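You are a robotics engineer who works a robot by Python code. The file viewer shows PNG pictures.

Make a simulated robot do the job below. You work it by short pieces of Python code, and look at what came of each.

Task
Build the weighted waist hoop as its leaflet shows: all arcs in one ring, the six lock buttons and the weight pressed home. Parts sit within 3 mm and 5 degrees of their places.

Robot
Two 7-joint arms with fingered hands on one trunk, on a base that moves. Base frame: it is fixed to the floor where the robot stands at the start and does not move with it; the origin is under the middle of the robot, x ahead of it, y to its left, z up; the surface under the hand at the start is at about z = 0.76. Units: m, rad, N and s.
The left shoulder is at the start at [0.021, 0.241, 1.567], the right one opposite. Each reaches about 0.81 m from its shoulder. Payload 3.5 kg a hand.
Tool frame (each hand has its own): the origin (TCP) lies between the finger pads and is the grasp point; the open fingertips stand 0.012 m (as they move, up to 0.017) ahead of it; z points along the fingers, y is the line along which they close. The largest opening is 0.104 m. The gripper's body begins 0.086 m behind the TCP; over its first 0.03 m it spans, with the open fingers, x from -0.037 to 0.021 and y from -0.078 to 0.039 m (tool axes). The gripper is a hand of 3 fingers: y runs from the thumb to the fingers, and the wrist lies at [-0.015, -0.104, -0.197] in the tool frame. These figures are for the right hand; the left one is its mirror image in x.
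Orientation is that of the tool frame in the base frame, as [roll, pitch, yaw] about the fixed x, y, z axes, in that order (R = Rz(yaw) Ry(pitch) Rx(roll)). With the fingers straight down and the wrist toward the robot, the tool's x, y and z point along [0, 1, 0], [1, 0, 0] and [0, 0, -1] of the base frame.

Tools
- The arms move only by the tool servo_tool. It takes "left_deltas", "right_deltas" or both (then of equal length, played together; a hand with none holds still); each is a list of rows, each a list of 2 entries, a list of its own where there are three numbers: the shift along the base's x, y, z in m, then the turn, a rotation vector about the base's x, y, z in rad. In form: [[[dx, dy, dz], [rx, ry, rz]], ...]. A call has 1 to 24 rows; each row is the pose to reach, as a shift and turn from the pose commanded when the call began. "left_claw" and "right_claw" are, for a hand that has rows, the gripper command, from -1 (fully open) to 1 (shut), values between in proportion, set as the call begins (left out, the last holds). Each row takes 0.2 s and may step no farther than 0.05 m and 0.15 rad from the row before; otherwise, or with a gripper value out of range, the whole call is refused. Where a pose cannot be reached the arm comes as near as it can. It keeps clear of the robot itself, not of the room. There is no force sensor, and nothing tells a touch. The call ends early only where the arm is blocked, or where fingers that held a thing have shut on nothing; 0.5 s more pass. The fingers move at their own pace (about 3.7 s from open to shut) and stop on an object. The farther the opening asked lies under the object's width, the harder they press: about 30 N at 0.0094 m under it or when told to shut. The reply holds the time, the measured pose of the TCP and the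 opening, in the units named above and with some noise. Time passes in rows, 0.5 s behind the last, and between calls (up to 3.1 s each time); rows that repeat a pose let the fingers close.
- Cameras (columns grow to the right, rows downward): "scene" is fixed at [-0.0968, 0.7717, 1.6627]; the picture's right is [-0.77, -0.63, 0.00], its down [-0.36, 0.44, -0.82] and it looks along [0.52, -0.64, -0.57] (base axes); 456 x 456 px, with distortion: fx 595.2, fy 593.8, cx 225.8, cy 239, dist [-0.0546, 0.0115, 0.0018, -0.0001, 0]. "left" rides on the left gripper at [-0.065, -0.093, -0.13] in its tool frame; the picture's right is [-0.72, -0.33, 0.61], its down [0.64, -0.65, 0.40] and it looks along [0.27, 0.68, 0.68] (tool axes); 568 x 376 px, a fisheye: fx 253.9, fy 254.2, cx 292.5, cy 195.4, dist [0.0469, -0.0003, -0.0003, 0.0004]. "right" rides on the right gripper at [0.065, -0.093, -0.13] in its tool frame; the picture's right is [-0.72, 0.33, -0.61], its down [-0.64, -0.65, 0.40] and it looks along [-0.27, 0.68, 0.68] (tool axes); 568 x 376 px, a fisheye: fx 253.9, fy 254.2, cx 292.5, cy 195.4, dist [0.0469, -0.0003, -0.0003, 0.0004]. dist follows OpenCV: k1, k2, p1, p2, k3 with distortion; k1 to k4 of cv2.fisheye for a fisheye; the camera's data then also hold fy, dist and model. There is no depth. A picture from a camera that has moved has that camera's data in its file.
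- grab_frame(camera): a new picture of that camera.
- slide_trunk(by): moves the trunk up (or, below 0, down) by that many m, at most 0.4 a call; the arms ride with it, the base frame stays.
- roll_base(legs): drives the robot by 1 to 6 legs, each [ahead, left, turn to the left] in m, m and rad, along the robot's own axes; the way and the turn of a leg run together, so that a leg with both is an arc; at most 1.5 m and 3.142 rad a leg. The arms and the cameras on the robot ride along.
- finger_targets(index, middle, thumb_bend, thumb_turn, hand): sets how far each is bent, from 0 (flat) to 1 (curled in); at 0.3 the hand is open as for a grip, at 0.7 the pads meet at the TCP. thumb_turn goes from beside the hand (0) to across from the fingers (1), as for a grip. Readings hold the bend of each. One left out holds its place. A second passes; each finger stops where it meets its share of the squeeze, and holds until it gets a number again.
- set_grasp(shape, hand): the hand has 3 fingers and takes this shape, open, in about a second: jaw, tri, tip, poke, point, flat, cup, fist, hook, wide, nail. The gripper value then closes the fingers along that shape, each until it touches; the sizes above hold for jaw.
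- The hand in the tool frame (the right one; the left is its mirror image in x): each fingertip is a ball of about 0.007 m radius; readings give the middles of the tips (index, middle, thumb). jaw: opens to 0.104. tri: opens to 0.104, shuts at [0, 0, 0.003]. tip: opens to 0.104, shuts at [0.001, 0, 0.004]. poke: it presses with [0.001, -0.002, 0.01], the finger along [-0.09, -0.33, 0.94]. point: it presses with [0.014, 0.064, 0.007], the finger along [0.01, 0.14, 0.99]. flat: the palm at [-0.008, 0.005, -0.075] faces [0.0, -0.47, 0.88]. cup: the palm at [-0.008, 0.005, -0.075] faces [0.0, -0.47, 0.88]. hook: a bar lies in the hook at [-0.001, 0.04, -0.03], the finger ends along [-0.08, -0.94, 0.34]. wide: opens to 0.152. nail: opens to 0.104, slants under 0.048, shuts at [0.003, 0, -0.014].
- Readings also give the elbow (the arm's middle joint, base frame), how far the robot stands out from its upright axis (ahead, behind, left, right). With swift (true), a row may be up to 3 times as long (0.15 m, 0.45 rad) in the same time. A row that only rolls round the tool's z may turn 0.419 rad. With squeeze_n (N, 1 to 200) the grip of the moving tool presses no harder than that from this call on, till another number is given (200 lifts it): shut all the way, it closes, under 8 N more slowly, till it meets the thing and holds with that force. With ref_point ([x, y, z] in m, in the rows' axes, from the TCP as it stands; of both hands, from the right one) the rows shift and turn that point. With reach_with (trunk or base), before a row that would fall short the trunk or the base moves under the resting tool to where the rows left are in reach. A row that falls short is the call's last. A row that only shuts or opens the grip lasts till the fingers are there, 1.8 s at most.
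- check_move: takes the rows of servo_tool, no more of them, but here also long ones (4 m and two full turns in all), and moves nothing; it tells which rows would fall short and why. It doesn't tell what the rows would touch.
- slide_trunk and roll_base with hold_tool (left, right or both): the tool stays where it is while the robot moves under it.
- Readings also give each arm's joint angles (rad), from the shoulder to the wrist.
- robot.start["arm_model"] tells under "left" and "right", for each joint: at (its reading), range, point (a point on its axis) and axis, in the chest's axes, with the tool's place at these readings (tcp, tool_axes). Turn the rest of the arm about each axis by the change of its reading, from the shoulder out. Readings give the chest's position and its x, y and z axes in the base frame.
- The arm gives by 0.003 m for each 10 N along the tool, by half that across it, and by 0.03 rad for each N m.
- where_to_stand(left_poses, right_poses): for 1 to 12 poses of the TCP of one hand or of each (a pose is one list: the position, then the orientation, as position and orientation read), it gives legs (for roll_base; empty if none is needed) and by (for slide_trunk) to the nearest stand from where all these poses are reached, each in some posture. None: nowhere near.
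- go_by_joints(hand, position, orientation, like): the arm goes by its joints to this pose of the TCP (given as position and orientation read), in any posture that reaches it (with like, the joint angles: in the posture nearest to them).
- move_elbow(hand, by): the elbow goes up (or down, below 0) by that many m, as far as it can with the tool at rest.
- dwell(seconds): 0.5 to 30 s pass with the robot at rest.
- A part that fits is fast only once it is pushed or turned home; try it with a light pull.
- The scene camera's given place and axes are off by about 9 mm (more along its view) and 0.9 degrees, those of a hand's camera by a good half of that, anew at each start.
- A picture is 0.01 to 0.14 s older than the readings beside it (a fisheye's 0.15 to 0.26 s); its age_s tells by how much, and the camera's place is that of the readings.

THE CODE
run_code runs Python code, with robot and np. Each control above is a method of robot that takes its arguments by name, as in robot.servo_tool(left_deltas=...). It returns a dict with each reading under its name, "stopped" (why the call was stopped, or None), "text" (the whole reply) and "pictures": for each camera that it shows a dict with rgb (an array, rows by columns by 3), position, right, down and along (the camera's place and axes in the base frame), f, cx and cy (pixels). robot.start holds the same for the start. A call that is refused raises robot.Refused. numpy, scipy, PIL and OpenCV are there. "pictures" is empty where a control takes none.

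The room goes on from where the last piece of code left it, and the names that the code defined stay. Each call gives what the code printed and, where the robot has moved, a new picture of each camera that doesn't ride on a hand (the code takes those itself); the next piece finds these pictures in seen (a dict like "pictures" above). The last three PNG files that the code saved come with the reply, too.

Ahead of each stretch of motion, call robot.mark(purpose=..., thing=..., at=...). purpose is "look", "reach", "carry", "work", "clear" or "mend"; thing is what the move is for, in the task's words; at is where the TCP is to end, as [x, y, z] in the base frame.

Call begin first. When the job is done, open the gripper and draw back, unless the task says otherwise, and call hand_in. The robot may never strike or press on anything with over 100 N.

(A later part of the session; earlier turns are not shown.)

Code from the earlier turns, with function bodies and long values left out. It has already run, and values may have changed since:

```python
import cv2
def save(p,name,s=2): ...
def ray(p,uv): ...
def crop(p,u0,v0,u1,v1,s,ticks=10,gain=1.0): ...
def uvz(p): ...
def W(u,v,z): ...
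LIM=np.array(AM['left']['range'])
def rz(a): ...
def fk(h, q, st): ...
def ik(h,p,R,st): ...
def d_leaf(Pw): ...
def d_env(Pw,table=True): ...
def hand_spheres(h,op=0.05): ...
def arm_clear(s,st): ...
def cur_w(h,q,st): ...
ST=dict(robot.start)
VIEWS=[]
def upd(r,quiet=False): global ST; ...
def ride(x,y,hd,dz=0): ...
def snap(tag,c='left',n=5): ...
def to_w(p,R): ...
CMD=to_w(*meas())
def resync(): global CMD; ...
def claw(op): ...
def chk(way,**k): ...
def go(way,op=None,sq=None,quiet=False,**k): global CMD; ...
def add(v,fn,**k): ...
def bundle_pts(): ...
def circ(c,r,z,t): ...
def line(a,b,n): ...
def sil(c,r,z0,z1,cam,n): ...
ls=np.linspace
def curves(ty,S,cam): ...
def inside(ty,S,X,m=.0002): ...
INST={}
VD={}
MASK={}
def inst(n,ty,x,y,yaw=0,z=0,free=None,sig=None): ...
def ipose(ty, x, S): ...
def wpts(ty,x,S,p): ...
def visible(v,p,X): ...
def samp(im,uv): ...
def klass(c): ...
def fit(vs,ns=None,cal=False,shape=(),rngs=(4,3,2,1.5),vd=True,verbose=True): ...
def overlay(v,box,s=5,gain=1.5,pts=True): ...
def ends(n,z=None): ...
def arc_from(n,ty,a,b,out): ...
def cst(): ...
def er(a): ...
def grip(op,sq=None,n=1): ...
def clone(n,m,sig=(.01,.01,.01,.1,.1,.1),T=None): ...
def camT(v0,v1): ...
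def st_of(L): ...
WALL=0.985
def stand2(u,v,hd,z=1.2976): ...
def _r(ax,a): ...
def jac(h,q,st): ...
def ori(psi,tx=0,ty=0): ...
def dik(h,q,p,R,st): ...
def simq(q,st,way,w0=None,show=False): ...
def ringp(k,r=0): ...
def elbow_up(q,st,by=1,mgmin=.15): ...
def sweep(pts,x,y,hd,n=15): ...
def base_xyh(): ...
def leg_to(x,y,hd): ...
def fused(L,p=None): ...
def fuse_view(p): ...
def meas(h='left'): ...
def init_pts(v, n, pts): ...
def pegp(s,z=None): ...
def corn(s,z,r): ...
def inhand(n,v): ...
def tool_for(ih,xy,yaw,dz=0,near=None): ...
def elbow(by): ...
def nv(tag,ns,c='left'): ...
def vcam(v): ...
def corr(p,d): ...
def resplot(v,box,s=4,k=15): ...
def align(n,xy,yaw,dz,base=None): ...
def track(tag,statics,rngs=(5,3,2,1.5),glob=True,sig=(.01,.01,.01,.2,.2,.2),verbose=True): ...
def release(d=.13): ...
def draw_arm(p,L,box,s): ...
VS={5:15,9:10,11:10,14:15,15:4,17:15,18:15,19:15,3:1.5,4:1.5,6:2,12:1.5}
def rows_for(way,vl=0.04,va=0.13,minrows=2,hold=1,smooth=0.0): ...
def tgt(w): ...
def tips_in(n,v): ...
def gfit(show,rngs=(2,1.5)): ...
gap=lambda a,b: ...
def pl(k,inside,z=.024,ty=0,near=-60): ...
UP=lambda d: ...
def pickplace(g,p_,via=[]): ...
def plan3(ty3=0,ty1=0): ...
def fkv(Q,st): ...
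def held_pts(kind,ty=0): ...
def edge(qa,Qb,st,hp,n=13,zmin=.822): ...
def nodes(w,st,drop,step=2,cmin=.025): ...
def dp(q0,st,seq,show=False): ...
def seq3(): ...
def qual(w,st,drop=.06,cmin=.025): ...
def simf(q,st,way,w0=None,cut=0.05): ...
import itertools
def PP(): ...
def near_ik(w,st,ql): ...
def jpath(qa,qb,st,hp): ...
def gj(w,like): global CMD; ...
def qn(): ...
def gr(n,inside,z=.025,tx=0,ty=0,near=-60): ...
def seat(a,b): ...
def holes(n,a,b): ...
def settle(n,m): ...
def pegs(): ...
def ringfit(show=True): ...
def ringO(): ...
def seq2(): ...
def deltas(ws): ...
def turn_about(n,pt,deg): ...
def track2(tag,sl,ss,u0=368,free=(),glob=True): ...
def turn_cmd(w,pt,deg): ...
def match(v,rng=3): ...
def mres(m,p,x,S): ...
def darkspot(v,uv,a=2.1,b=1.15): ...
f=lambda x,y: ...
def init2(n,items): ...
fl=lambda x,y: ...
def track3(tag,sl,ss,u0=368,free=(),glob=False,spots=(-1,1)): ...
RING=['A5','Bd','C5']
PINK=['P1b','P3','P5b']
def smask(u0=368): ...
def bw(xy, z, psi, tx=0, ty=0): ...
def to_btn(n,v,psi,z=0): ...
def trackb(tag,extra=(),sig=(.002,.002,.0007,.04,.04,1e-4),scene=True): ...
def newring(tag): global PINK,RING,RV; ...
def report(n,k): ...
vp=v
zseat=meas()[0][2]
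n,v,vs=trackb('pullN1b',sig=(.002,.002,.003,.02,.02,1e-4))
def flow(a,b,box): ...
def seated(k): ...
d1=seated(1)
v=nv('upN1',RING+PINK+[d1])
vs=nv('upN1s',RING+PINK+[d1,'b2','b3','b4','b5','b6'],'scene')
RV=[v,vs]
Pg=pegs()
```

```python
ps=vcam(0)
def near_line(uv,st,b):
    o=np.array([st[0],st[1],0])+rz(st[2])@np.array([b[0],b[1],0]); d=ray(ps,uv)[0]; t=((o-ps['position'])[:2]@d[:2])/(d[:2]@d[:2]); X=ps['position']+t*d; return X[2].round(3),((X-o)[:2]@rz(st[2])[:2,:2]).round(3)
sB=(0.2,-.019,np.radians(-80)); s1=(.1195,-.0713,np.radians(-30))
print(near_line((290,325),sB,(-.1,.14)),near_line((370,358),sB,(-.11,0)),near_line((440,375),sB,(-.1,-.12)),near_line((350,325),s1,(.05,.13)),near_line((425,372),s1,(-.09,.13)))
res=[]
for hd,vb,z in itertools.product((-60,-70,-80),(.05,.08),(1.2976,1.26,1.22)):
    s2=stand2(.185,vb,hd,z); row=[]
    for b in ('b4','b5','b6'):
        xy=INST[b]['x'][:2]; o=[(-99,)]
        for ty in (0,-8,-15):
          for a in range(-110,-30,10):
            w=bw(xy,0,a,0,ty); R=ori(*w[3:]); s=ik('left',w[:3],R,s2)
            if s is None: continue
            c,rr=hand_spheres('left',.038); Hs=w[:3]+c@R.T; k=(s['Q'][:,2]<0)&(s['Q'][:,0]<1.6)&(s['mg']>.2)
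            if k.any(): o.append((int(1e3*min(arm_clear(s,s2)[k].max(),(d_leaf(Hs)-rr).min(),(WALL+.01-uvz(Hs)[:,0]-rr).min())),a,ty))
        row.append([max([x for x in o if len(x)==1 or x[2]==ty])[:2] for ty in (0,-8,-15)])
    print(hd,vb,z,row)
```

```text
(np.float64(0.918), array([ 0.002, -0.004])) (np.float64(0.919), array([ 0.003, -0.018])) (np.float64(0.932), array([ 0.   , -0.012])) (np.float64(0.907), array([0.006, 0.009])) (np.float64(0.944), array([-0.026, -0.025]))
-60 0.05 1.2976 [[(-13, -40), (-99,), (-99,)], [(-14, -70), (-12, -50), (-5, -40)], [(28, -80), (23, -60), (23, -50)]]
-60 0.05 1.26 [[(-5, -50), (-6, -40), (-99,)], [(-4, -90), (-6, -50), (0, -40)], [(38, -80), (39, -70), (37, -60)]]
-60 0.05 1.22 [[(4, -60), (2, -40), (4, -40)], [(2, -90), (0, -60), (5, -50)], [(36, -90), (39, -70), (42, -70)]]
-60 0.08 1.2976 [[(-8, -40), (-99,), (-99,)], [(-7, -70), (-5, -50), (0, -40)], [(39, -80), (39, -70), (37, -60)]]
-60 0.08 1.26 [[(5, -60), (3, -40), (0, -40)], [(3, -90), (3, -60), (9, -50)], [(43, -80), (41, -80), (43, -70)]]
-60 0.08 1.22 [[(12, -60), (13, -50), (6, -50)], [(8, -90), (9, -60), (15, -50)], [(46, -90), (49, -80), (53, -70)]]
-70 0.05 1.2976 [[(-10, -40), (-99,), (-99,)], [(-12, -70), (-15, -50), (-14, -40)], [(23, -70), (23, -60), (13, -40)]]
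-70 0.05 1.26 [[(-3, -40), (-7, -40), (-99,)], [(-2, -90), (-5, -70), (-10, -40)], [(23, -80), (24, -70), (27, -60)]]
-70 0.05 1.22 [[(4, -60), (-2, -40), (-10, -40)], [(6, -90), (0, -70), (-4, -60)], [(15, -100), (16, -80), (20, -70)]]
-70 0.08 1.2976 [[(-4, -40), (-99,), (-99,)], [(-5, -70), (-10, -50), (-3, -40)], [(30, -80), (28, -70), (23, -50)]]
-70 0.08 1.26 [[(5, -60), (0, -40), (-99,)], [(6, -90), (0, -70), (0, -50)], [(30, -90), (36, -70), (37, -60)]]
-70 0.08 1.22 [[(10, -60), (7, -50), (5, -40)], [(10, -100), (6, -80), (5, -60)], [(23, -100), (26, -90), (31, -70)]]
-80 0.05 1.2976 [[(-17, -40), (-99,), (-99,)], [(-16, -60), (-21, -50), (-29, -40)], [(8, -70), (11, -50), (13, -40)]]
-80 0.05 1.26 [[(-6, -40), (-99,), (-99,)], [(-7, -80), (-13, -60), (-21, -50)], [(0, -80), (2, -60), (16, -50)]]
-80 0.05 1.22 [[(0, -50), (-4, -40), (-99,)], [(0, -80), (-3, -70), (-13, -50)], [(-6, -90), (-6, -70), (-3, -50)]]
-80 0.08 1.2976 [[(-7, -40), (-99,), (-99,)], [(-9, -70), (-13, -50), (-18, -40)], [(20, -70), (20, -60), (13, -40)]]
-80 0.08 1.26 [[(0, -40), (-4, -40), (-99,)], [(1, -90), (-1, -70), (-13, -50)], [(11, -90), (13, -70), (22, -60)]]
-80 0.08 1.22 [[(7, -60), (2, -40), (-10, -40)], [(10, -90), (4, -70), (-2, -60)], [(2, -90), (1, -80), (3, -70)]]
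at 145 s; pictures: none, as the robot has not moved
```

```python
def bscan(s2,b,step=10,tys=(0,),txs=(0,)):
    xy=INST[b]['x'][:2]; o=[]
    for ty in tys:
     for tx in txs:
      for a in range(-180,180,step):
        w=bw(xy,0,a,tx,ty); R=ori(*w[3:]); s=ik('left',w[:3],R,s2)
        if s is None: continue
        c,rr=hand_spheres('left',.038); Hs=w[:3]+c@R.T; k=np.where((s['Q'][:,2]<0)&(s['Q'][:,0]<1.6)&(s['mg']>.25))[0]
        if len(k): ac=arm_clear(s,s2)[k]; i=k[ac.argmax()]; o.append((int(1e3*min(ac.max(),(d_leaf(Hs)-rr).min(),(WALL+.005-uvz(Hs)[:,0]-rr).min())),a,tx,ty,int(np.sign(s['Q'][i,5]))))
    return sorted(o,reverse=True)
for hd,vb,z in itertools.product((-70,-80,-90),(.06,),(1.2976,1.26,1.22)):
    s2=stand2(.195,vb,hd,z); print(hd,vb,z,[[(x[0],x[1],x[4]) for x in bscan(s2,b)[:3]] for b in ('b4','b5','b6')],[bscan(s2,b,tys=(-10,0,10),txs=(0,6))[0] for b in ('b4','b5','b6')])
```

```text
-70 0.06 1.2976 [[(15, 60, -1), (12, 50, -1), (7, 40, -1)], [(13, 90, -1), (12, 80, -1), (6, 70, -1)], [(25, -70, 1), (25, -80, 1), (20, 120, -1)]] [(15, 70, 6, -10, -1), (21, 60, 6, 10, -1), (29, -90, 0, 10, 1)]
-70 0.06 1.26 [[(15, 60, -1), (12, 50, -1), (7, 40, -1)], [(13, 90, -1), (13, 80, -1), (9, -90, -1)], [(25, -90, 1), (20, 120, -1), (20, -80, -1)]] [(16, -80, 6, 10, -1), (22, -100, 6, 0, -1), (30, -70, 0, -10, 1)]
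-70 0.06 1.22 [[(15, 60, -1), (11, -60, -1), (9, 40, -1)], [(13, 90, -1), (13, -100, -1), (13, -110, -1)], [(20, 120, 1), (17, 130, 1), (17, -100, -1)]] [(20, -70, 6, 0, -1), (25, -110, 6, 0, 1), (29, 150, 6, 0, 1)]
-80 0.06 1.2976 [[(18, 50, -1), (15, 60, -1), (11, 40, -1)], [(18, 80, -1), (13, 90, -1), (9, 70, -1)], [(22, 110, -1), (20, 120, 1), (16, 100, -1)]] [(19, 70, 6, -10, -1), (27, 60, 6, 10, -1), (27, 130, 6, 0, 1)]
-80 0.06 1.26 [[(19, 50, -1), (15, 60, -1), (11, 40, -1)], [(19, 80, -1), (13, 90, -1), (8, 70, -1)], [(25, 110, -1), (20, 120, -1), (17, 130, 1)]] [(19, 70, 6, -10, -1), (27, 60, 6, 10, -1), (35, 150, 6, -10, 1)]
-80 0.06 1.22 [[(19, 50, -1), (15, 60, -1), (15, 40, 1)], [(23, 80, -1), (13, 90, -1), (12, 70, -1)], [(28, 110, -1), (22, 100, -1), (20, 120, -1)]] [(20, -80, 6, 10, -1), (32, 60, 6, 10, -1), (37, 150, 6, -10, 1)]
-90 0.06 1.2976 [[(16, 50, -1), (15, 60, -1), (11, 40, 1)], [(19, 80, -1), (13, 90, -1), (10, 70, -1)], [(19, 110, 1), (17, 120, 1), (14, 100, -1)]] [(18, 70, 6, -10, -1), (27, 60, 6, 10, -1), (23, 120, 6, 0, 1)]
-90 0.06 1.26 [[(19, 50, -1), (15, 60, -1), (14, 40, 1)], [(22, 80, -1), (13, 90, -1), (11, 70, -1)], [(25, 110, -1), (20, 120, 1), (18, 100, -1)]] [(19, 70, 6, -10, -1), (24, 70, 0, 10, -1), (29, 150, 6, -10, 1)]
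-90 0.06 1.22 [[(19, 50, -1), (15, 60, -1), (15, 40, 1)], [(23, 80, -1), (13, 90, -1), (12, 70, -1)], [(27, 110, -1), (20, 120, 1), (20, 100, -1)]] [(19, 70, 6, -10, -1), (31, 60, 6, 10, -1), (33, 150, 6, -10, 1)]
at 145 s; pictures: none, as the robot has not moved
```

```python
def simh(q,st,way,w0,op=.038):
    r=simf(q,st,way,w0=np.array(w0,float),cut=.05); c,rr=hand_spheres('left',op); ww=np.array([w0]+list(way),float)
    Hs=np.array([w[:3]+c@ori(*w[3:]).T for a,b in zip(ww[:-1],ww[1:]) for w in ls(a,b,10)])
    return r[0],r[1],r[2],r[3],min((d_leaf(Hs)-rr).min(),(WALL+.005-uvz(Hs)[...,0]-rr).min())
def back_trip(b,a,tx,k,pa):
    xy=INST[b]['x'][:2]; u,vv,_=uvz(np.r_[xy,0]); lane=[(*W(.80,-.27,.89),-45,0,0),(*W(.90,-.15,.9),-55,tx,0),(*W(.90,.12,.89),a/2-30,tx,0)]
    return lane+[bw(xy,.07,a,tx),bw(xy,0,a,tx),bw(xy,.07,a,tx)]+lane[::-1]+[bw(Pg[k],.085,pa),bw(Pg[k],.035,pa),bw(Pg[k],.085,pa)]
def front_trip(b,a,k,pa):
    xy=INST[b]['x'][:2]; return [bw(xy,.06,a),bw(xy,0,a),bw(xy,.06,a),bw(Pg[k],.085,pa),bw(Pg[k],.035,pa),bw(Pg[k],.085,pa)]
def w_at(q,st,near=-90): w=to_w(*fk('left',q,st)[:2]); w[3]+=360*np.round((near-w[3])/360); return w
out=[]
for vb in (-.14,-.08,-.02,.07):
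  for hd in (-80,-70):
    s2=stand2(.19,vb,hd)
    for a,pa,u_ in itertools.product((-130,-110,-90),(-90,-70),(.5,.55)):
        via=[(*W(u_,vb,.84),a,0,0)]; t1=front_trip('b3',a,0,pa); t2=front_trip('b2',a,2,pa)
        r=simh(qn(),s2,via+t1[:3]+via+t1[3:]+via+t2[:3]+via+[(*W(.55,-.24,.86),pa,0,0)]+t2[3:],w_at(qn(),s2))
        if r[1]>0: out.append((round(min(r[1],.25)*3-r[3]+min(r[2],r[4],.03)*20,2),vb,hd,a,pa,u_,np.round(r[1:],3),r[0].round(2)))
out.sort(key=lambda o:-o[0]); 
for o in out[:5]+[o for o in out if o[1]>0][:2]: print(o)
qe=out[0][-1]; out2=[]
for (u_,vb),hd,z in itertools.product(((.185,.075),(.16,.095)),(-60,-70),(1.25,1.22)):
    s2=stand2(u_,vb,hd,z); row=[]
    for b,k in (('b4',3),('b5',4),('b6',5)):
        o=[(-1,)]
        for a,tx in itertools.product((-110,-100,-90,-80,-70,-60),(4,8)):
            r=simh(qe,s2,back_trip(b,a,tx,k,-60),w_at(qe,s2))
            if r[1]>.1: o.append((round(float(min(r[2],r[4])),3),a,tx,round(float(r[1]),2),round(float(r[3]),2)))
        row.append(max(o))
    print(u_,vb,hd,z,row)
```

```text
(np.float64(0.88), -0.02, -80, -110, -90, 0.55, array([0.199, 0.033, 0.321, 0.031]), array([ 1.33,  1.15, -2.01,  1.43,  1.11, -0.23,  0.53]))
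(np.float64(0.85), -0.02, -80, -130, -90, 0.5, array([0.189, 0.031, 0.318, 0.039]), array([ 1.27,  1.16, -1.91,  1.43,  1.13, -0.26,  0.47]))
(np.float64(0.85), -0.02, -80, -110, -70, 0.55, array([0.162, 0.035, 0.232, 0.031]), array([ 1.09,  1.16, -1.67,  1.54,  0.59, -0.56,  1.2 ]))
(np.float64(0.84), -0.02, -80, -90, -70, 0.55, array([0.14 , 0.034, 0.184, 0.032]), array([ 1.07,  1.16, -1.63,  1.54,  0.6 , -0.56,  1.18]))
(np.float64(0.82), -0.02, -80, -130, -70, 0.5, array([0.155, 0.033, 0.247, 0.039]), array([ 1.04,  1.16, -1.59,  1.54,  0.6 , -0.57,  1.16]))
(np.float64(0.39), 0.07, -80, -110, -70, 0.55, array([0.196, 0.035, 0.237, 0.002]), array([ 1.13,  0.89, -1.59,  1.19,  0.83, -0.57,  0.93]))
(np.float64(0.34), 0.07, -80, -130, -90, 0.55, array([0.259, 0.023, 0.448, 0.002]), array([ 1.32,  0.87, -1.94,  1.06,  1.65, -0.29,  0.06]))
0.185 0.075 -60 1.25 [(-1,), (-0.038, -110, 8, 0.12, 0.23), (-1,)]
0.185 0.075 -60 1.22 [(-1,), (-0.047, -60, 8, 0.16, 0.29), (-1,)]
0.185 0.075 -70 1.25 [(-1,), (-1,), (-1,)]
0.185 0.075 -70 1.22 [(-1,), (-1,), (-0.049, -60, 8, 0.11, 0.25)]
0.16 0.095 -60 1.25 [(-1,), (-0.049, -60, 8, 0.16, 0.27), (-1,)]
0.16 0.095 -60 1.22 [(-1,), (-0.05, -60, 8, 0.26, 0.22), (-1,)]
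0.16 0.095 -70 1.25 [(-1,), (-1,), (-1,)]
0.16 0.095 -70 1.22 [(-1,), (-1,), (-1,)]
at 145 s; pictures: none, as the robot has not moved
```

```python
import inspect, time
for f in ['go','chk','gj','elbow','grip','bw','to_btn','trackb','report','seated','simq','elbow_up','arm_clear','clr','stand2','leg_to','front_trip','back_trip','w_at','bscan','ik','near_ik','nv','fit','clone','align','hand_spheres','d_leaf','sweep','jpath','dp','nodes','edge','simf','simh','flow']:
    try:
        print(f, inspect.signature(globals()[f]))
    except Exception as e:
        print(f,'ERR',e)
```

```text
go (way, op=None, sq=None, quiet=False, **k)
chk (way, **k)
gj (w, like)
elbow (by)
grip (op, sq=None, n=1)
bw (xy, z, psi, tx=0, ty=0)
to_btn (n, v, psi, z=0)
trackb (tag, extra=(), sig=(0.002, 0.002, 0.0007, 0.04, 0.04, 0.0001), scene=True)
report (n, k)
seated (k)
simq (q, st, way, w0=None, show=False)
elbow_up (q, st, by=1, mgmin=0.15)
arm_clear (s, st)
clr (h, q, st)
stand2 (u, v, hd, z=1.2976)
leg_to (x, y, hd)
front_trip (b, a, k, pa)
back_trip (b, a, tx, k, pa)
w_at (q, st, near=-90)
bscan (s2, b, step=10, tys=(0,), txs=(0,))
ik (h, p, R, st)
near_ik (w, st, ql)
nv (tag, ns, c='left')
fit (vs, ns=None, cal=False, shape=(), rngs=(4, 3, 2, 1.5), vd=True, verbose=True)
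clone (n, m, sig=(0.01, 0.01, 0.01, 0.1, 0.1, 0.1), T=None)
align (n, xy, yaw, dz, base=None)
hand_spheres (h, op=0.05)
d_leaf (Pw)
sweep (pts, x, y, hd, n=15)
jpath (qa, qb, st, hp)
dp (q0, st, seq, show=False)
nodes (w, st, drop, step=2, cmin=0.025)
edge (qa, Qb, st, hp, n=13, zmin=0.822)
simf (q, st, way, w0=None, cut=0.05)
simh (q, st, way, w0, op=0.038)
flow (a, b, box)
at 145 s; pictures: none, as the robot has not moved
```

```python
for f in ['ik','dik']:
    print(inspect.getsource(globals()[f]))
a=robot.grab_frame(camera='scene'); b=robot.grab_frame(camera='left')
print(a.keys())
pa=a['pictures']['scene'] if 'pictures' in a else a
pb=b['pictures']['left'] if 'pictures' in b else b
save(pa,'s.png',2); save(pb,'l.png',2)
print(cst(), base_xyh(), CMD)
print({k:ST[k] for k in ST if 'right' in k or 'stand' in k})
```

```text
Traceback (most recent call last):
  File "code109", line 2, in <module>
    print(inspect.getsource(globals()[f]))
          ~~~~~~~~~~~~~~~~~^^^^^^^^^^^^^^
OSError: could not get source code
at 145 s; pictures: none, as the robot has not moved
```

```python
a=robot.grab_frame(camera='scene'); b=robot.grab_frame(camera='left')
print(a.keys())
pa=a['pictures']['scene'] if 'pictures' in a else a
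pb=b['pictures']['left'] if 'pictures' in b else b
save(pa,'s.png',2); save(pb,'l.png',2)
print(cst(), base_xyh(), CMD)
print({k:ST[k] for k in ST if 'right' in k or 'stand' in k})
s=ik('left',CMD[:3],ori(*CMD[3:]),cst()); print({k:np.shape(v) for k,v in s.items()})
```

```text
dict_keys(['stopped', 'text', 'taken', 'pictures'])
(0.1585, -0.315, np.float64(-1.3985797560035313), 1.298, np.float64(0.06584757446822301)) (np.float64(0.15471983599146025), np.float64(-0.29326737288423715), np.float64(-1.3985797560035313)) [  0.5917  -0.5579   0.8663 -85.       0.       0.    ]
{'right_position': [-0.2035, -0.6441, 0.7887], 'right_orientation': [3.14, 0.002, 0.173], 'right_width': 0.1037, 'right_shape': 'jaw', 'right_bend': [0.3, 0.3, 0.3, 0.97], 'right_fingertips': [[0.0061, 0.0584, 0.0027], [-0.0105, 0.0585, 0.0042], [0.0003, -0.0585, 0.0023]], 'right_joint angles': [-0.606, 0.744, 0.105, 1.887, 0.522, -0.572, 0.257], 'right_elbow': [-0.2981, -0.3005, 1.1085], 'stands out': [0.4, 0.24, 0.603, 0.516]}
{'Q': (104, 7), 'E': (104, 3), 'S': (3,), 'W': (3,), 'mg': (104,), 'phi': (104,)}
at 145 s; pictures: s.png, l.png
```

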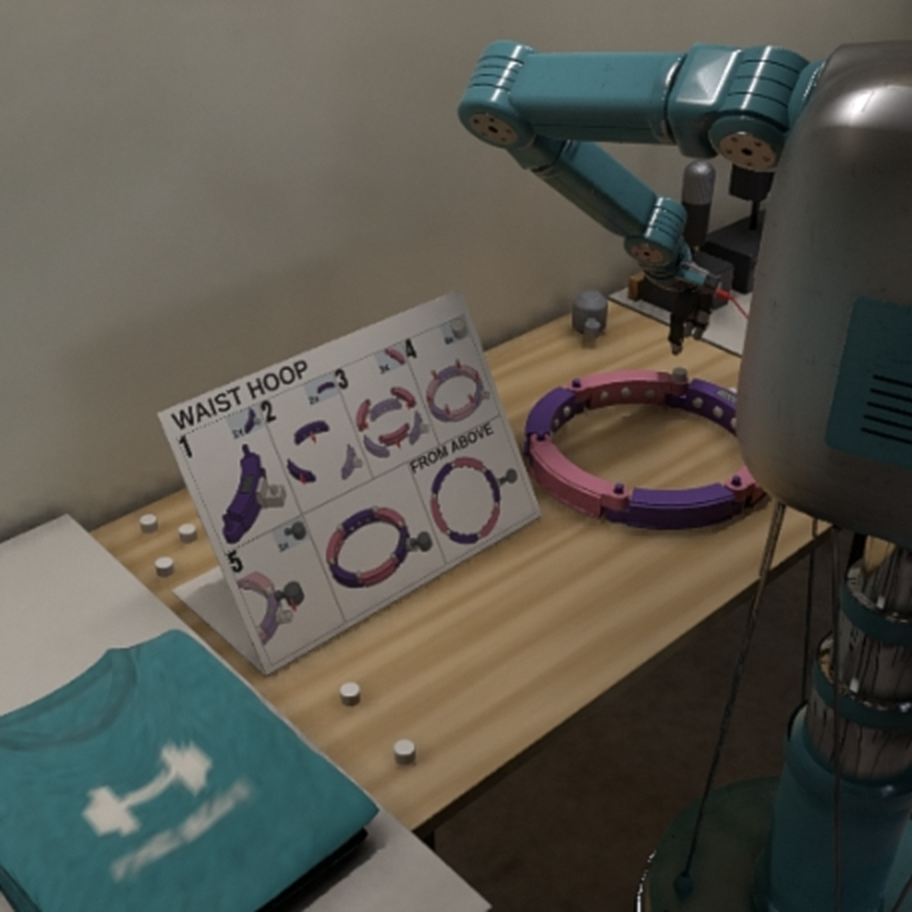

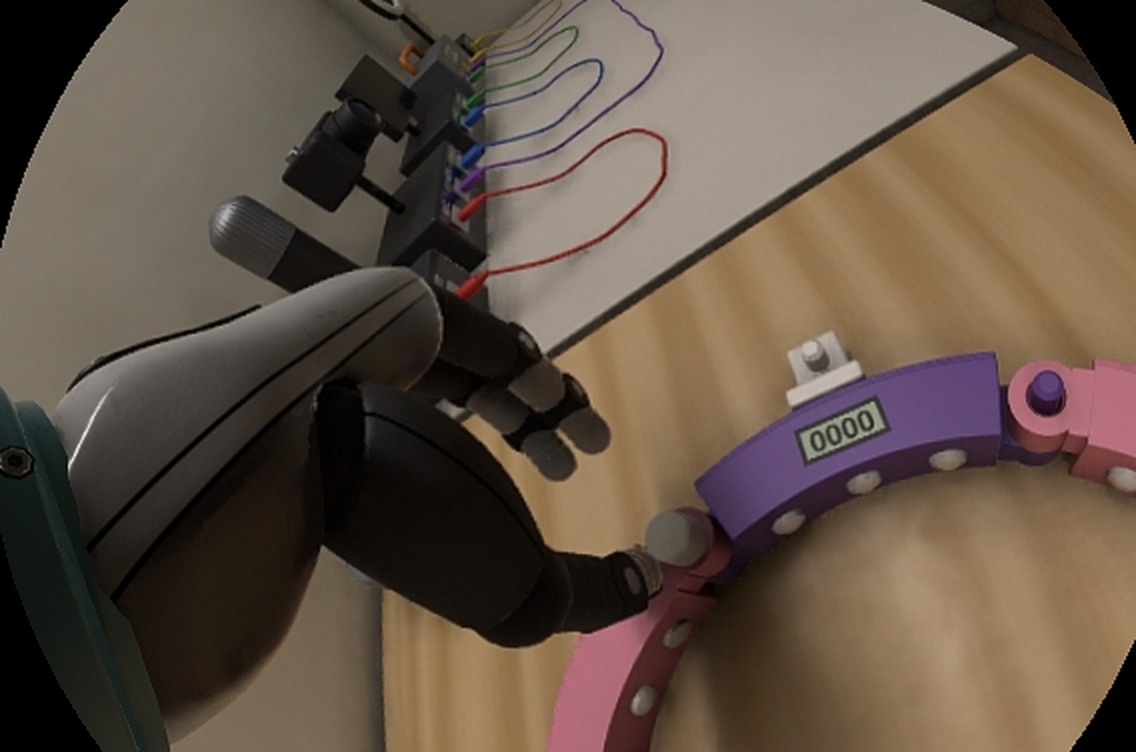

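```python
Pg=pegs(); print([k for k in INST if k.startswith('b') and len(k)<4], [uvz(np.r_[p,0])[:2].round(3) for p in Pg])
for b in ['b2','b3','b4','b5','b6']: print(b,INST[b]['x'][:2].round(4),uvz(np.r_[INST[b]['x'][:2],0])[:2].round(3))
HS_c,HS_r=hand_spheres('left',.038); print(np.c_[HS_c,HS_r].round(3))
def hcl(w):
    Hs=np.array(w[:3])+HS_c@ori(*w[3:]).T; return (d_leaf(Hs)-HS_r).min(),(WALL+.005-uvz(Hs)[:,0]-HS_r).min()
def bbest(s2,b,psis,txs=(0,6),tys=(0,)):
    xy=INST[b]['x'][:2]; o=[]
    for ty in tys:
     for tx in txs:
      for a in psis:
        w=bw(xy,0,a,tx,ty); s=ik('left',w[:3],ori(*w[3:]),s2)
        if s is None: continue
        k=np.where((s['Q'][:,2]<0)&(s['Q'][:,0]<1.9)&(s['mg']>.2)&(s['Q'][:,3]>.45))[0]
        if len(k):
            ac=arm_clear(s,s2)
            for sg in (1,-1):
                kk=k[np.sign(s['Q'][k,5])==sg]
                if len(kk): i=kk[ac[kk].argmax()]; o.append((min(ac[i],*hcl(w)),w,s['Q'][i],ac[i],hcl(w)))
    return sorted(o,key=lambda t:-t[0])
t0=time.time()
for (u,v) in [(.195,.06),(.185,.08)]:
  for hd in (-50,-60,-70,-80):
    for z in (1.22,1.26,1.2976):
        s2=stand2(u,v,hd,z); line=[]
        for b in ('b4','b5','b6'):
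            o=bbest(s2,b,range(-130,-30,10),txs=(0,))
            line.append('%s:%s'%(b,'--' if not o else '%d(psi%d q5 %.1f q3 %.1f)'%(o[0][0]*1e3,o[0][1][3],o[0][2][5],o[0][2][3])))
        print(u,v,hd,z,*line)
print(time.time()-t0)
```

```text
['b1', 'b2', 'b3', 'b4', 'b5', 'b6'] [array([ 0.518, -0.456]), array([ 0.667, -0.47 ]), array([ 0.754, -0.349]), array([ 0.691, -0.213]), array([ 0.543, -0.198]), array([ 0.454, -0.319])]
b2 [0.5486 0.1723] [0.519 0.247]
b3 [0.4523 0.1956] [0.421 0.257]
b4 [0.9473 0.1183] [0.922 0.249]
b5 [0.8945 0.1001] [0.872 0.224]
b6 [0.8651 0.1614] [0.834 0.28 ]
[[ 0.015 -0.105 -0.197  0.05 ]
 [ 0.015 -0.071 -0.153  0.04 ]
 [ 0.015 -0.05  -0.125  0.038]
 [ 0.015 -0.029 -0.097  0.033]
 [ 0.015 -0.008 -0.069  0.028]
 [-0.065 -0.093 -0.13   0.025]
 [-0.04  -0.085 -0.14   0.025]
 [ 0.     0.035 -0.075  0.028]
 [ 0.     0.044 -0.04   0.02 ]
 [ 0.    -0.039 -0.04   0.015]
 [ 0.    -0.05  -0.08   0.022]]
0.195 0.06 -50 1.22 b4:11(psi-60 q5 0.6 q3 0.9) b5:6(psi-80 q5 0.8 q3 1.0) b6:52(psi-90 q5 1.0 q3 1.0)
0.195 0.06 -50 1.26 b4:1(psi-60 q5 0.6 q3 0.6) b5:0(psi-70 q5 0.7 q3 1.0) b6:44(psi-90 q5 1.0 q3 0.8)
0.195 0.06 -50 1.2976 b4:-14(psi-40 q5 0.3 q3 0.7) b5:-9(psi-70 q5 0.6 q3 0.7) b6:39(psi-80 q5 0.8 q3 0.7)
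0.195 0.06 -60 1.22 b4:11(psi-60 q5 0.6 q3 0.9) b5:9(psi-90 q5 0.8 q3 1.0) b6:39(psi-90 q5 0.8 q3 1.1)
0.195 0.06 -60 1.26 b4:6(psi-60 q5 0.7 q3 0.7) b5:5(psi-90 q5 0.9 q3 0.7) b6:41(psi-80 q5 0.7 q3 1.0)
0.195 0.06 -60 1.2976 b4:-6(psi-40 q5 0.4 q3 0.8) b5:-6(psi-80 q5 0.9 q3 0.6) b6:36(psi-80 q5 0.8 q3 0.8)
0.195 0.06 -70 1.22 b4:11(psi-60 q5 0.7 q3 0.9) b5:13(psi-100 q5 1.1 q3 0.8) b6:18(psi-100 q5 1.1 q3 0.9)
0.195 0.06 -70 1.26 b4:7(psi-60 q5 0.9 q3 0.7) b5:9(psi-90 q5 1.1 q3 0.7) b6:25(psi-90 q5 1.0 q3 0.8)
0.195 0.06 -70 1.2976 b4:-2(psi-40 q5 0.6 q3 0.8) b5:-3(psi-80 q5 1.0 q3 0.7) b6:25(psi-80 q5 0.9 q3 0.7)
0.195 0.06 -80 1.22 b4:8(psi-60 q5 1.0 q3 0.8) b5:11(psi-90 q5 1.2 q3 0.8) b6:-1(psi-90 q5 1.3 q3 0.9)
0.195 0.06 -80 1.26 b4:1(psi-50 q5 0.9 q3 0.8) b5:2(psi-90 q5 1.2 q3 0.6) b6:6(psi-90 q5 1.1 q3 0.6)
0.195 0.06 -80 1.2976 b4:-6(psi-40 q5 0.7 q3 0.7) b5:-8(psi-70 q5 1.0 q3 0.7) b6:14(psi-70 q5 0.8 q3 0.7)
0.185 0.08 -50 1.22 b4:13(psi-60 q5 0.6 q3 0.8) b5:8(psi-80 q5 0.8 q3 1.0) b6:54(psi-90 q5 0.9 q3 1.0)
0.185 0.08 -50 1.26 b4:-1(psi-60 q5 0.7 q3 0.5) b5:2(psi-70 q5 0.6 q3 0.9) b6:46(psi-90 q5 1.0 q3 0.8)
0.185 0.08 -50 1.2976 b4:-17(psi-40 q5 0.3 q3 0.6) b5:-9(psi-70 q5 0.7 q3 0.7) b6:41(psi-80 q5 0.8 q3 0.7)
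0.185 0.08 -60 1.22 b4:12(psi-60 q5 0.5 q3 0.9) b5:8(psi-90 q5 0.8 q3 0.9) b6:46(psi-90 q5 0.8 q3 1.0)
0.185 0.08 -60 1.26 b4:5(psi-60 q5 0.6 q3 0.7) b5:3(psi-90 q5 0.9 q3 0.7) b6:43(psi-80 q5 0.7 q3 1.0)
0.185 0.08 -60 1.2976 b4:-8(psi-50 q5 0.5 q3 0.6) b5:-7(psi-70 q5 0.6 q3 0.8) b6:39(psi-80 q5 0.8 q3 0.8)
0.185 0.08 -70 1.22 b4:10(psi-60 q5 0.7 q3 0.9) b5:10(psi-100 q5 1.1 q3 0.8) b6:23(psi-100 q5 1.1 q3 0.9)
0.185 0.08 -70 1.26 b4:5(psi-60 q5 0.8 q3 0.7) b5:6(psi-90 q5 1.0 q3 0.7) b6:30(psi-90 q5 0.9 q3 0.8)
0.185 0.08 -70 1.2976 b4:-4(psi-40 q5 0.6 q3 0.8) b5:-5(psi-80 q5 1.0 q3 0.6) b6:30(psi-80 q5 0.8 q3 0.7)
0.185 0.08 -80 1.22 b4:7(psi-60 q5 0.9 q3 0.8) b5:10(psi-90 q5 1.1 q3 0.9) b6:2(psi-90 q5 1.2 q3 0.9)
0.185 0.08 -80 1.26 b4:0(psi-50 q5 0.9 q3 0.8) b5:1(psi-90 q5 1.1 q3 0.6) b6:11(psi-90 q5 1.1 q3 0.7)
0.185 0.08 -80 1.2976 b4:-7(psi-40 q5 0.7 q3 0.7) b5:-9(psi-70 q5 0.9 q3 0.7) b6:20(psi-70 q5 0.8 q3 0.8)
0.4487757682800293
at 145 s; pictures: none, as the robot has not moved
```

```python
def fmt(o): return '--' if not o else '%d(%d,%d,%d q5 %.1f q3 %.1f)'%(o[0][0]*1e3,*o[0][1][3:],o[0][2][5],o[0][2][3])
for (u,v) in [(.195,.06)]:
  for hd in (-55,-65,-75,-85):
    for z in (1.20,1.25,1.2976):
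        s2=stand2(u,v,hd,z)
        print(hd,z,'L',*[fmt(bbest(s2,b,range(-130,-30,5),txs=(0,3),tys=(-10,-5,0,5,10))) for b in ('b4','b5','b6')])
print()
for (u,v) in [(.195,.06),(.195,.02)]:
  for hd in (-65,-75,-85,-95):
    for z in (1.20,1.25,1.2976):
        s2=stand2(u,v,hd,z)
        print(v,hd,z,'R',*[fmt(bbest(s2,b,range(10,160,5),txs=(0,),tys=(0,))) for b in ('b4','b5','b6')],'|',*[fmt(bbest(s2,b,range(10,160,5),txs=(0,3),tys=(-10,-5,0,5,10))) for b in ('b4','b5','b6')])
```

```text
-55 1.2 L 15(-85,0,10 q5 0.7 q3 0.9) 14(-60,0,-10 q5 0.7 q3 1.1) 52(-80,0,-10 q5 1.0 q3 1.0)
-55 1.25 L 8(-60,3,0 q5 0.6 q3 0.7) 7(-105,3,5 q5 0.9 q3 0.7) 47(-105,0,10 q5 1.0 q3 1.0)
-55 1.2976 L -4(-40,3,5 q5 0.2 q3 0.8) -2(-50,0,-10 q5 0.6 q3 0.8) 40(-90,0,10 q5 0.8 q3 0.9)
-65 1.2 L 16(-85,3,10 q5 0.7 q3 1.0) 17(-130,3,5 q5 1.2 q3 0.7) 35(-80,0,0 q5 0.7 q3 1.2)
-65 1.25 L 13(-60,3,0 q5 0.7 q3 0.8) 15(-110,3,5 q5 1.0 q3 0.7) 38(-70,0,-10 q5 0.9 q3 0.9)
-65 1.2976 L 3(-45,3,5 q5 0.4 q3 0.9) 3(-95,3,5 q5 0.9 q3 0.6) 34(-95,0,10 q5 0.8 q3 0.8)
-75 1.2 L 19(-75,3,5 q5 0.9 q3 0.9) 24(-125,3,5 q5 1.3 q3 0.8) 36(-90,0,10 q5 0.8 q3 1.2)
-75 1.25 L 15(-70,3,5 q5 0.9 q3 0.8) 18(-105,3,5 q5 1.1 q3 0.8) 19(-75,0,-10 q5 1.1 q3 0.7)
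-75 1.2976 L 5(-40,3,5 q5 0.6 q3 0.9) 3(-95,3,5 q5 1.1 q3 0.6) 23(-90,0,10 q5 0.8 q3 0.8)
-85 1.2 L 12(-60,3,5 q5 1.0 q3 1.0) 14(-115,3,5 q5 1.3 q3 0.7) -4(-115,3,5 q5 1.4 q3 0.7)
-85 1.25 L 7(-60,3,5 q5 1.0 q3 0.8) 8(-100,3,5 q5 1.2 q3 0.7) -2(-65,0,-10 q5 1.2 q3 0.6)
-85 1.2976 L 1(-35,3,5 q5 0.6 q3 0.8) -4(-75,3,5 q5 0.9 q3 0.8) 11(-50,0,-10 q5 0.9 q3 0.5)

0.06 -65 1.2 R 9(60,0,0 q5 1.1 q3 1.3) 12(90,0,0 q5 1.3 q3 1.3) 17(130,0,0 q5 1.4 q3 1.0) | 13(45,3,0 q5 0.7 q3 1.4) 15(80,3,5 q5 1.3 q3 1.3) 21(145,0,-5 q5 1.4 q3 1.0)
0.06 -65 1.25 R 15(60,0,0 q5 0.9 q3 1.1) 14(85,0,0 q5 1.1 q3 1.1) 20(120,0,0 q5 1.2 q3 0.9) | 15(55,3,0 q5 0.9 q3 1.1) 20(70,3,10 q5 1.1 q3 1.1) 24(145,3,-5 q5 1.2 q3 0.8)
0.06 -65 1.2976 R 14(60,0,0 q5 0.8 q3 0.8) 13(90,0,0 q5 1.1 q3 0.8) 16(115,0,0 q5 1.1 q3 0.7) | 16(55,3,0 q5 0.7 q3 0.9) 17(70,3,10 q5 1.0 q3 0.8) 19(110,3,5 q5 1.1 q3 0.7)
0.06 -75 1.2 R 22(55,0,0 q5 0.5 q3 1.4) 23(80,0,0 q5 0.8 q3 1.4) 28(110,0,0 q5 0.8 q3 1.3) | 24(60,3,-5 q5 0.4 q3 1.4) 29(65,3,10 q5 0.7 q3 1.4) 35(145,3,-10 q5 1.0 q3 1.1)
0.06 -75 1.25 R 19(55,0,0 q5 0.8 q3 1.2) 19(85,0,0 q5 1.1 q3 1.2) 24(115,0,0 q5 1.1 q3 1.1) | 20(55,3,0 q5 0.7 q3 1.2) 23(70,0,10 q5 1.0 q3 1.2) 31(150,3,-10 q5 1.1 q3 0.9)
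0.06 -75 1.2976 R 18(55,0,0 q5 0.6 q3 1.0) 20(85,0,0 q5 0.9 q3 1.0) 23(115,0,0 q5 1.0 q3 0.8) | 20(55,3,0 q5 0.5 q3 0.9) 23(75,3,5 q5 0.8 q3 1.0) 26(135,3,-5 q5 1.1 q3 0.7)
0.06 -85 1.2 R 22(55,0,0 q5 0.3 q3 1.4) 24(80,0,0 q5 0.6 q3 1.4) 28(110,0,0 q5 0.7 q3 1.3) | 24(60,3,-5 q5 0.3 q3 1.4) 31(65,3,10 q5 0.5 q3 1.4) 36(140,3,-10 q5 0.9 q3 1.2)
0.06 -85 1.25 R 19(50,0,0 q5 0.4 q3 1.2) 22(80,0,0 q5 0.8 q3 1.3) 27(110,0,0 q5 0.8 q3 1.1) | 21(55,3,-5 q5 0.3 q3 1.2) 27(70,3,5 q5 0.6 q3 1.3) 33(140,3,-10 q5 0.9 q3 1.0)
0.06 -85 1.2976 R 20(55,0,0 q5 0.4 q3 1.0) 21(85,0,0 q5 0.7 q3 1.0) 23(115,0,0 q5 0.9 q3 0.8) | 20(55,0,0 q5 0.4 q3 1.0) 27(65,3,10 q5 0.6 q3 1.0) 25(130,3,-5 q5 0.9 q3 0.7)
0.06 -95 1.2 R 22(55,0,0 q5 0.2 q3 1.3) 21(80,0,0 q5 0.5 q3 1.4) 24(110,0,0 q5 0.7 q3 1.2) | 22(55,0,0 q5 0.2 q3 1.3) 28(65,3,10 q5 0.5 q3 1.3) 26(150,3,-10 q5 1.0 q3 0.9)
0.06 -95 1.25 R 21(55,0,0 q5 0.2 q3 1.1) 21(80,0,0 q5 0.5 q3 1.2) 24(115,0,0 q5 0.8 q3 0.9) | 21(55,0,0 q5 0.2 q3 1.1) 27(65,3,10 q5 0.5 q3 1.1) 26(130,3,-5 q5 0.9 q3 0.9)
0.06 -95 1.2976 R 15(60,0,0 q5 0.4 q3 0.8) 20(85,0,0 q5 0.6 q3 0.9) 15(110,0,0 q5 0.8 q3 0.7) | 19(55,3,0 q5 0.3 q3 0.8) 23(75,3,5 q5 0.6 q3 0.9) 17(105,3,5 q5 0.8 q3 0.7)
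0.02 -65 1.2 R 11(45,0,0 q5 0.6 q3 1.4) 9(90,0,0 q5 1.3 q3 1.3) 16(130,0,0 q5 1.3 q3 1.0) | 17(50,3,0 q5 0.6 q3 1.3) 13(75,3,10 q5 1.3 q3 1.2) 20(145,3,0 q5 1.3 q3 0.9)
0.02 -65 1.25 R 14(60,0,0 q5 0.9 q3 1.1) 13(90,0,0 q5 1.1 q3 1.1) 20(120,0,0 q5 1.2 q3 0.9) | 15(55,0,5 q5 0.9 q3 1.0) 20(70,3,10 q5 1.0 q3 1.1) 23(125,3,0 q5 1.1 q3 0.9)
0.02 -65 1.2976 R 13(60,0,0 q5 0.7 q3 0.8) 13(90,0,0 q5 1.0 q3 0.8) 14(115,0,0 q5 1.1 q3 0.7) | 15(55,0,5 q5 0.7 q3 0.7) 18(70,3,10 q5 0.9 q3 0.8) 17(110,3,5 q5 1.0 q3 0.6)
0.02 -75 1.2 R 22(55,0,0 q5 0.4 q3 1.3) 22(80,0,0 q5 0.6 q3 1.4) 26(110,0,0 q5 0.8 q3 1.3) | 23(60,3,-5 q5 0.3 q3 1.4) 29(65,3,10 q5 0.6 q3 1.4) 32(140,3,-10 q5 1.0 q3 1.1)
0.02 -75 1.25 R 17(55,0,0 q5 0.7 q3 1.2) 19(85,0,0 q5 0.9 q3 1.2) 24(115,0,0 q5 1.0 q3 1.0) | 20(55,3,0 q5 0.6 q3 1.1) 22(70,0,10 q5 1.0 q3 1.1) 29(135,3,-5 q5 1.0 q3 0.9)
0.02 -75 1.2976 R 16(55,0,0 q5 0.5 q3 0.9) 19(85,0,0 q5 0.8 q3 1.0) 20(115,0,0 q5 0.9 q3 0.7) | 20(55,3,0 q5 0.4 q3 0.9) 23(75,3,5 q5 0.7 q3 1.0) 22(120,3,0 q5 0.9 q3 0.7)
0.02 -85 1.2 R 22(55,0,0 q5 0.2 q3 1.3) 23(80,0,0 q5 0.5 q3 1.4) 26(110,0,0 q5 0.7 q3 1.2) | 22(60,3,-5 q5 0.2 q3 1.3) 29(65,3,10 q5 0.5 q3 1.3) 31(140,3,-10 q5 0.9 q3 1.1)
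0.02 -85 1.25 R 22(55,0,0 q5 0.4 q3 1.1) 17(75,0,0 q5 0.6 q3 1.3) 24(110,0,0 q5 0.8 q3 1.0) | 22(55,0,0 q5 0.4 q3 1.1) 25(70,3,5 q5 0.6 q3 1.2) 28(130,3,-5 q5 0.9 q3 0.9)
0.02 -85 1.2976 R 16(55,0,0 q5 0.3 q3 0.9) 21(85,0,0 q5 0.6 q3 1.0) 16(110,0,0 q5 0.8 q3 0.7) | 20(55,3,0 q5 0.3 q3 0.8) 24(75,3,5 q5 0.6 q3 1.0) 18(105,3,5 q5 0.8 q3 0.7)
0.02 -95 1.2 R 13(50,0,0 q5 0.1 q3 1.2) 21(85,0,0 q5 0.4 q3 1.3) 18(125,0,0 q5 1.0 q3 0.8) | 20(55,3,0 q5 0.2 q3 1.1) 25(65,3,10 q5 0.4 q3 1.2) 19(110,3,5 q5 0.8 q3 0.9)
0.02 -95 1.25 R 16(55,0,0 q5 0.2 q3 1.0) 21(85,0,0 q5 0.5 q3 1.1) 17(110,0,0 q5 0.8 q3 0.9) | 20(55,3,0 q5 0.2 q3 1.0) 24(70,0,10 q5 0.5 q3 1.0) 18(105,3,5 q5 0.8 q3 0.8)
0.02 -95 1.2976 R 11(60,0,0 q5 0.4 q3 0.7) 16(85,0,0 q5 0.6 q3 0.9) 5(105,0,0 q5 0.8 q3 0.6) | 13(60,3,0 q5 0.4 q3 0.6) 21(70,3,10 q5 0.6 q3 0.8) 6(95,3,5 q5 0.7 q3 0.7)
at 145 s; pictures: none, as the robot has not moved
```

```python
RF=np.array([.065,.055,.05,.045,.045,.045,.045,.045,.05])
def trace(q,st,ww,dl=.04,da=9):
    ww=np.array(ww,float); Qs=[q]; Ws=[ww[0]]
    for a,b in zip(ww[:-1],ww[1:]):
        n=int(np.ceil(max(np.linalg.norm(b[:3]-a[:3])/dl,np.linalg.norm(b[3:]-a[3:])/da,1)))
        for i in range(1,n+1):
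            w=a+(b-a)*i/n; q=dik('left',q,w[:3],ori(*w[3:]),st); Qs.append(q); Ws.append(w)
    Qs=np.array(Qs); Ws=np.array(Ws); p,R,S,E,Wp=fkv(Qs,st); Fo=E[:,None]+(Wp-E)[:,None]*ls(0,1,9)[:,None]
    ca=np.minimum((d_env(Fo)-RF).min(1),(np.linalg.norm(Fo[...,:2]-st[:2],axis=-1)-RF-.12).min(1))
    Hs=p[:,None]+np.einsum('nij,kj->nki',R,HS_c); ch=np.minimum((d_leaf(Hs)-HS_r).min(1),(WALL+.005-uvz(Hs)[...,0]-HS_r).min(1))
    ch=np.minimum(ch,d_leaf(p)-.02)
    mg=np.minimum(np.minimum(Qs-LIM[:,0],LIM[:,1]-Qs).min(1),Qs[:,3]-.3); er=np.linalg.norm(p-Ws[:,:3],axis=1).max()
    return dict(Q=Qs,W=Ws,ca=ca,ch=ch,mg=mg,dq=np.abs(np.diff(Qs,axis=0)).max(1),er=er,E=E)
def tcost(T):
    c=np.minimum(T['ca'],T['ch']); L=np.linalg.norm(np.diff(T['W'][:,:3],axis=0),axis=1).sum(); J=np.linalg.norm(np.diff(T['Q'],axis=0),axis=1).sum()
    return 3*L+.35*J+np.maximum(0,.03-c.min())*200+np.maximum(0,.04-c).sum()*12+np.maximum(0,.3-T['mg'].min())*12+np.maximum(0,T['dq'].max()-.35)*5+T['er']*500+np.maximum(0,.3-np.abs(T['Q'][:,5]).min())*6
def tshow(T,ev=3):
    for i in list(range(0,len(T['Q'])-1,ev))+[len(T['Q'])-1]: print(uvz(T['W'][i,:3]).round(2),T['W'][i,3:].round(0),T['Q'][i].round(2),'a %.0f h %.0f mg %.2f Ez %.2f'%(T['ca'][i]*1e3,T['ch'][i]*1e3,T['mg'][i],T['E'][i,2]))
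def tsum(T): return 'cost %.1f arm %.0f hand %.0f mg %.2f dq %.2f q5 %.2f'%(tcost(T),T['ca'].min()*1e3,T['ch'].min()*1e3,T['mg'].min(),T['dq'].max(),np.abs(T['Q'][:,5]).min())
def outway(b,k,x):
    a,ph,u1,v1,z1,a1,u2,v2,z2,a2,pa=x; xy=INST[b]['x'][:2]
    return [bw(xy,0,a),bw(xy,.04,a),(*W(u1,v1,max(z1,.83)),a1,0,0),(*W(u2,v2,max(z2,.87)),a2,0,0),bw(Pg[k],.085,pa),bw(Pg[k],.035,pa)]
def qstart(w,st,dphi):
    s=ik('left',np.array(w[:3]),ori(*w[3:]),st)
    if s is None: return None
    k=np.where((s['Q'][:,2]<0)&(s['Q'][:,0]<2.2)&(s['Q'][:,5]>0))[0]
    if not len(k): return None
    top=s['phi'][k[s['E'][k,2].argmax()]]; return s['Q'][k[np.abs((s['phi'][k]-top-dphi+180)%360-180).argmin()]]
def evalout(b,k,st,x):
    ww=outway(b,k,x); q=qstart(ww[0],st,x[1])
    if q is None: return 1e3,None
    T=trace(q,st,ww,.05,12); return tcost(T),T
def es(f,x0,sig,it=12,n=24,seed=0):
    rg=np.random.default_rng(seed); x=np.array(x0,float); sig=np.array(sig,float); best=(f(x),x)
    for i in range(it):
        X=x+sig*rg.standard_normal((n,len(x))); X[0]=best[1]; c=np.array([f(a) for a in X]); o=c.argsort()[:n//4]
        if c[o[0]]<best[0]: best=(c[o[0]],X[o[0]].copy())
        sig=.6*sig+.4*np.sqrt(((X[o]-x)**2).mean(0)); x=X[o].mean(0)
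    return best
s2=stand2(.195,.03,-80,1.25); t0=time.time()
x0=[55,0,.9,.05,.9,50,.86,-.18,.9,20,-10]; c,T=evalout('b4',3,s2,x0); print(time.time()-t0,tsum(T)); tshow(T,2)
```

```text
0.007471799850463867 cost 7.1 arm 22 hand 21 mg 0.25 dq 0.17 q5 0.54
[0.92 0.25 0.77] [55.  0.  0.] [ 0.81  1.55 -2.2   1.16 -1.76  0.54 -0.72] a 22 h 22 mg 0.36 Ez 1.22
[0.92 0.21 0.83] [54.  0.  0.] [ 0.95  1.77 -2.    1.43 -1.97  0.84 -0.74] a 43 h 27 mg 0.57 Ez 1.26
[0.91 0.13 0.87] [52.  0.  0.] [ 1.01  1.8  -1.8   1.6  -2.05  1.13 -0.73] a 45 h 35 mg 0.77 Ez 1.27
[0.9  0.05 0.9 ] [50.  0.  0.] [ 1.09  1.73 -1.63  1.68 -2.06  1.4  -0.73] a 54 h 43 mg 0.61 Ez 1.26
[ 0.88 -0.04  0.9 ] [38.  0.  0.] [ 1.12  1.57 -1.56  1.7  -2.15  1.5  -0.78] a 34 h 32 mg 0.51 Ez 1.23
[ 0.87 -0.13  0.9 ] [26.  0.  0.] [ 1.17  1.37 -1.52  1.64 -2.23  1.56 -0.88] a 41 h 23 mg 0.45 Ez 1.21
[ 0.82 -0.19  0.89] [12.  0.  0.] [ 1.18  1.27 -1.53  1.74 -2.33  1.57 -0.91] a 54 h 29 mg 0.44 Ez 1.20
[ 0.73 -0.21  0.87] [-2.  0.  0.] [ 1.13  1.21 -1.59  1.97 -2.47  1.6  -0.85] a 78 h 37 mg 0.39 Ez 1.18
[ 0.69 -0.21  0.81] [-10.   0.   0.] [ 1.03  1.07 -1.67  1.91 -2.62  1.52 -0.79] a 62 h 43 mg 0.25 Ez 1.15
at 145 s; pictures: none, as the robot has not moved
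```

```python
def x0for(b,k):
    pk=uvz(np.r_[Pg[k],0])
    if b in('b2','b3'):
        return [-100,-20,.5,.1,.86,-85,.53,-.16,.87,-75,-70],[20,20,.02,.04,.01,20,.02,.03,.01,15,15]
    a={'b4':55,'b5':82,'b6':112}[b]
    return [a,0,.89,.05,.9,55,.87,-.19,.9,20,-20],[5,6,.012,.04,.02,12,.02,.03,.015,15,20]
def bestout(b,k,st,it=8,n=20):
    x0,sg=x0for(b,k); c,x=es(lambda x:evalout(b,k,st,x)[0],x0,sg,it=it,n=n); return c,x,evalout(b,k,st,x)[1]
t0=time.time()
for (v,hd,z) in [(.03,-80,1.25),(.0,-80,1.25),(.03,-80,1.2976),(.0,-80,1.2976),(.03,-72,1.25),(.03,-88,1.25)]:
    s2=stand2(.195,v,hd,z); print(v,hd,z)
    for b,k in [('b3',0),('b2',5),('b2',2),('b4',2),('b5',3),('b6',4),('b4',5)]:
        c,x,T=bestout(b,k,s2,it=6,n=16); print('  ',b,k,tsum(T),'psi %.0f->%.0f phi %.0f'%(x[0],x[-1],x[1]))
print(time.time()-t0)
```

```text
0.03 -80 1.25
   b3 0 cost 9.4 arm 70 hand 100 mg -0.12 dq 0.31 q5 0.94 psi -118->-43 phi -66
   b2 5 cost 8.1 arm 60 hand 72 mg -0.08 dq 0.19 q5 1.23 psi -82->-60 phi -24
   b2 2 cost 9.4 arm 67 hand 72 mg -0.11 dq 0.30 q5 0.96 psi -124->4 phi -56
   b4 2 cost 5.5 arm 22 hand 23 mg 0.32 dq 0.18 q5 0.55 psi 56->-26 phi 0
   b5 3 cost 8.0 arm 28 hand 12 mg 0.30 dq 0.24 q5 0.90 psi 91->5 phi 2
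   b6 4 cost 7.9 arm 25 hand 28 mg 0.13 dq 0.35 q5 0.85 psi 110->-24 phi 2
   b4 5 cost 7.4 arm 23 hand 23 mg 0.27 dq 0.26 q5 0.55 psi 57->-40 phi 3
0.0 -80 1.25
   b3 0 cost 9.2 arm 42 hand 118 mg -0.13 dq 0.26 q5 1.29 psi -82->-31 phi -64
   b2 5 cost 8.5 arm 53 hand 72 mg -0.11 dq 0.26 q5 1.02 psi -127->-49 phi -38
   b2 2 cost 9.2 arm 38 hand 38 mg -0.16 dq 0.19 q5 0.32 psi -90->-74 phi -43
   b4 2 cost 5.8 arm 21 hand 23 mg 0.32 dq 0.21 q5 0.44 psi 56->-13 phi 0
   b5 3 cost 7.2 arm 23 hand 21 mg 0.21 dq 0.20 q5 0.79 psi 85->3 phi 0
   b6 4 cost 9.9 arm 23 hand 27 mg 0.05 dq 0.30 q5 0.81 psi 111->-25 phi 16
   b4 5 cost 8.6 arm 21 hand 23 mg 0.18 dq 0.24 q5 0.45 psi 56->-43 phi 2
0.03 -80 1.2976
   b3 0 cost 8.5 arm 61 hand 94 mg -0.07 dq 0.24 q5 1.23 psi -59->-47 phi -58
   b2 5 cost 6.8 arm 57 hand 66 mg 0.03 dq 0.25 q5 1.04 psi -97->-50 phi 3
   b2 2 cost 8.6 arm 56 hand 72 mg -0.06 dq 0.35 q5 1.09 psi -78->11 phi -72
   b4 2 cost 6.3 arm 20 hand 22 mg 0.33 dq 0.23 q5 0.46 psi 57->-26 phi 2
   b5 3 cost 5.9 arm 21 hand 21 mg 0.41 dq 0.24 q5 0.78 psi 85->6 phi -7
   b6 4 cost 8.4 arm 21 hand 25 mg 0.23 dq 0.36 q5 0.90 psi 114->-14 phi 7
   b4 5 cost 7.1 arm 19 hand 23 mg 0.32 dq 0.23 q5 0.45 psi 56->-28 phi 3
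0.0 -80 1.2976
   b3 0 cost 8.6 arm 56 hand 64 mg -0.07 dq 0.27 q5 1.27 psi -56->-33 phi -67
   b2 5 cost 7.2 arm 42 hand 72 mg 0.00 dq 0.20 q5 0.84 psi -92->-34 phi 10
   b2 2 cost 8.9 arm 63 hand 72 mg -0.08 dq 0.33 q5 1.11 psi -82->17 phi -73
   b4 2 cost 7.0 arm 18 hand 18 mg 0.41 dq 0.21 q5 0.45 psi 59->-5 phi 4
   b5 3 cost 6.2 arm 19 hand 23 mg 0.35 dq 0.25 q5 0.72 psi 84->15 phi -2
   b6 4 cost 11.4 arm 15 hand 27 mg 0.08 dq 0.37 q5 0.84 psi 111->-10 phi 7
   b4 5 cost 8.7 arm 17 hand 21 mg 0.24 dq 0.24 q5 0.41 psi 57->-31 phi 10
0.03 -72 1.25
   b3 0 cost 9.2 arm 47 hand 96 mg -0.12 dq 0.26 q5 1.06 psi -92->-48 phi -42
   b2 5 cost 8.3 arm 66 hand 72 mg -0.09 dq 0.26 q5 0.99 psi -104->-61 phi -34
   b2 2 cost 9.2 arm 37 hand 72 mg -0.11 dq 0.28 q5 1.11 psi -85->-14 phi -88
   b4 2 cost 7.1 arm 17 hand 23 mg 0.26 dq 0.16 q5 0.74 psi 56->-23 phi 1
   b5 3 cost 6.7 arm 17 hand 20 mg 0.34 dq 0.17 q5 1.04 psi 86->-10 phi -6
   b6 4 cost 7.3 arm 21 hand 26 mg 0.25 dq 0.29 q5 1.04 psi 112->-24 phi -3
   b4 5 cost 8.2 arm 17 hand 23 mg 0.26 dq 0.17 q5 0.74 psi 56->-23 phi 1
0.03 -88 1.25
   b3 0 cost 9.0 arm 52 hand 98 mg -0.09 dq 0.24 q5 1.25 psi -98->-38 phi -47
   b2 5 cost 8.5 arm 42 hand 72 mg -0.11 dq 0.27 q5 1.05 psi -129->-53 phi -40
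   b2 2 cost 8.8 arm 44 hand 44 mg -0.13 dq 0.22 q5 0.33 psi -127->-75 phi -19
   b4 2 cost 6.9 arm 24 hand 21 mg 0.26 dq 0.29 q5 0.30 psi 57->2 phi 11
   b5 3 cost 6.5 arm 25 hand 22 mg 0.25 dq 0.21 q5 0.63 psi 84->-4 phi 2
   b6 4 cost 11.6 arm 22 hand 31 mg -0.01 dq 0.43 q5 0.67 psi 107->-21 phi 19
   b4 5 cost 10.6 arm 22 hand 22 mg 0.02 dq 0.36 q5 0.24 psi 55->-40 phi 19
26.161695957183838
at 145 s; pictures: none, as the robot has not moved
```

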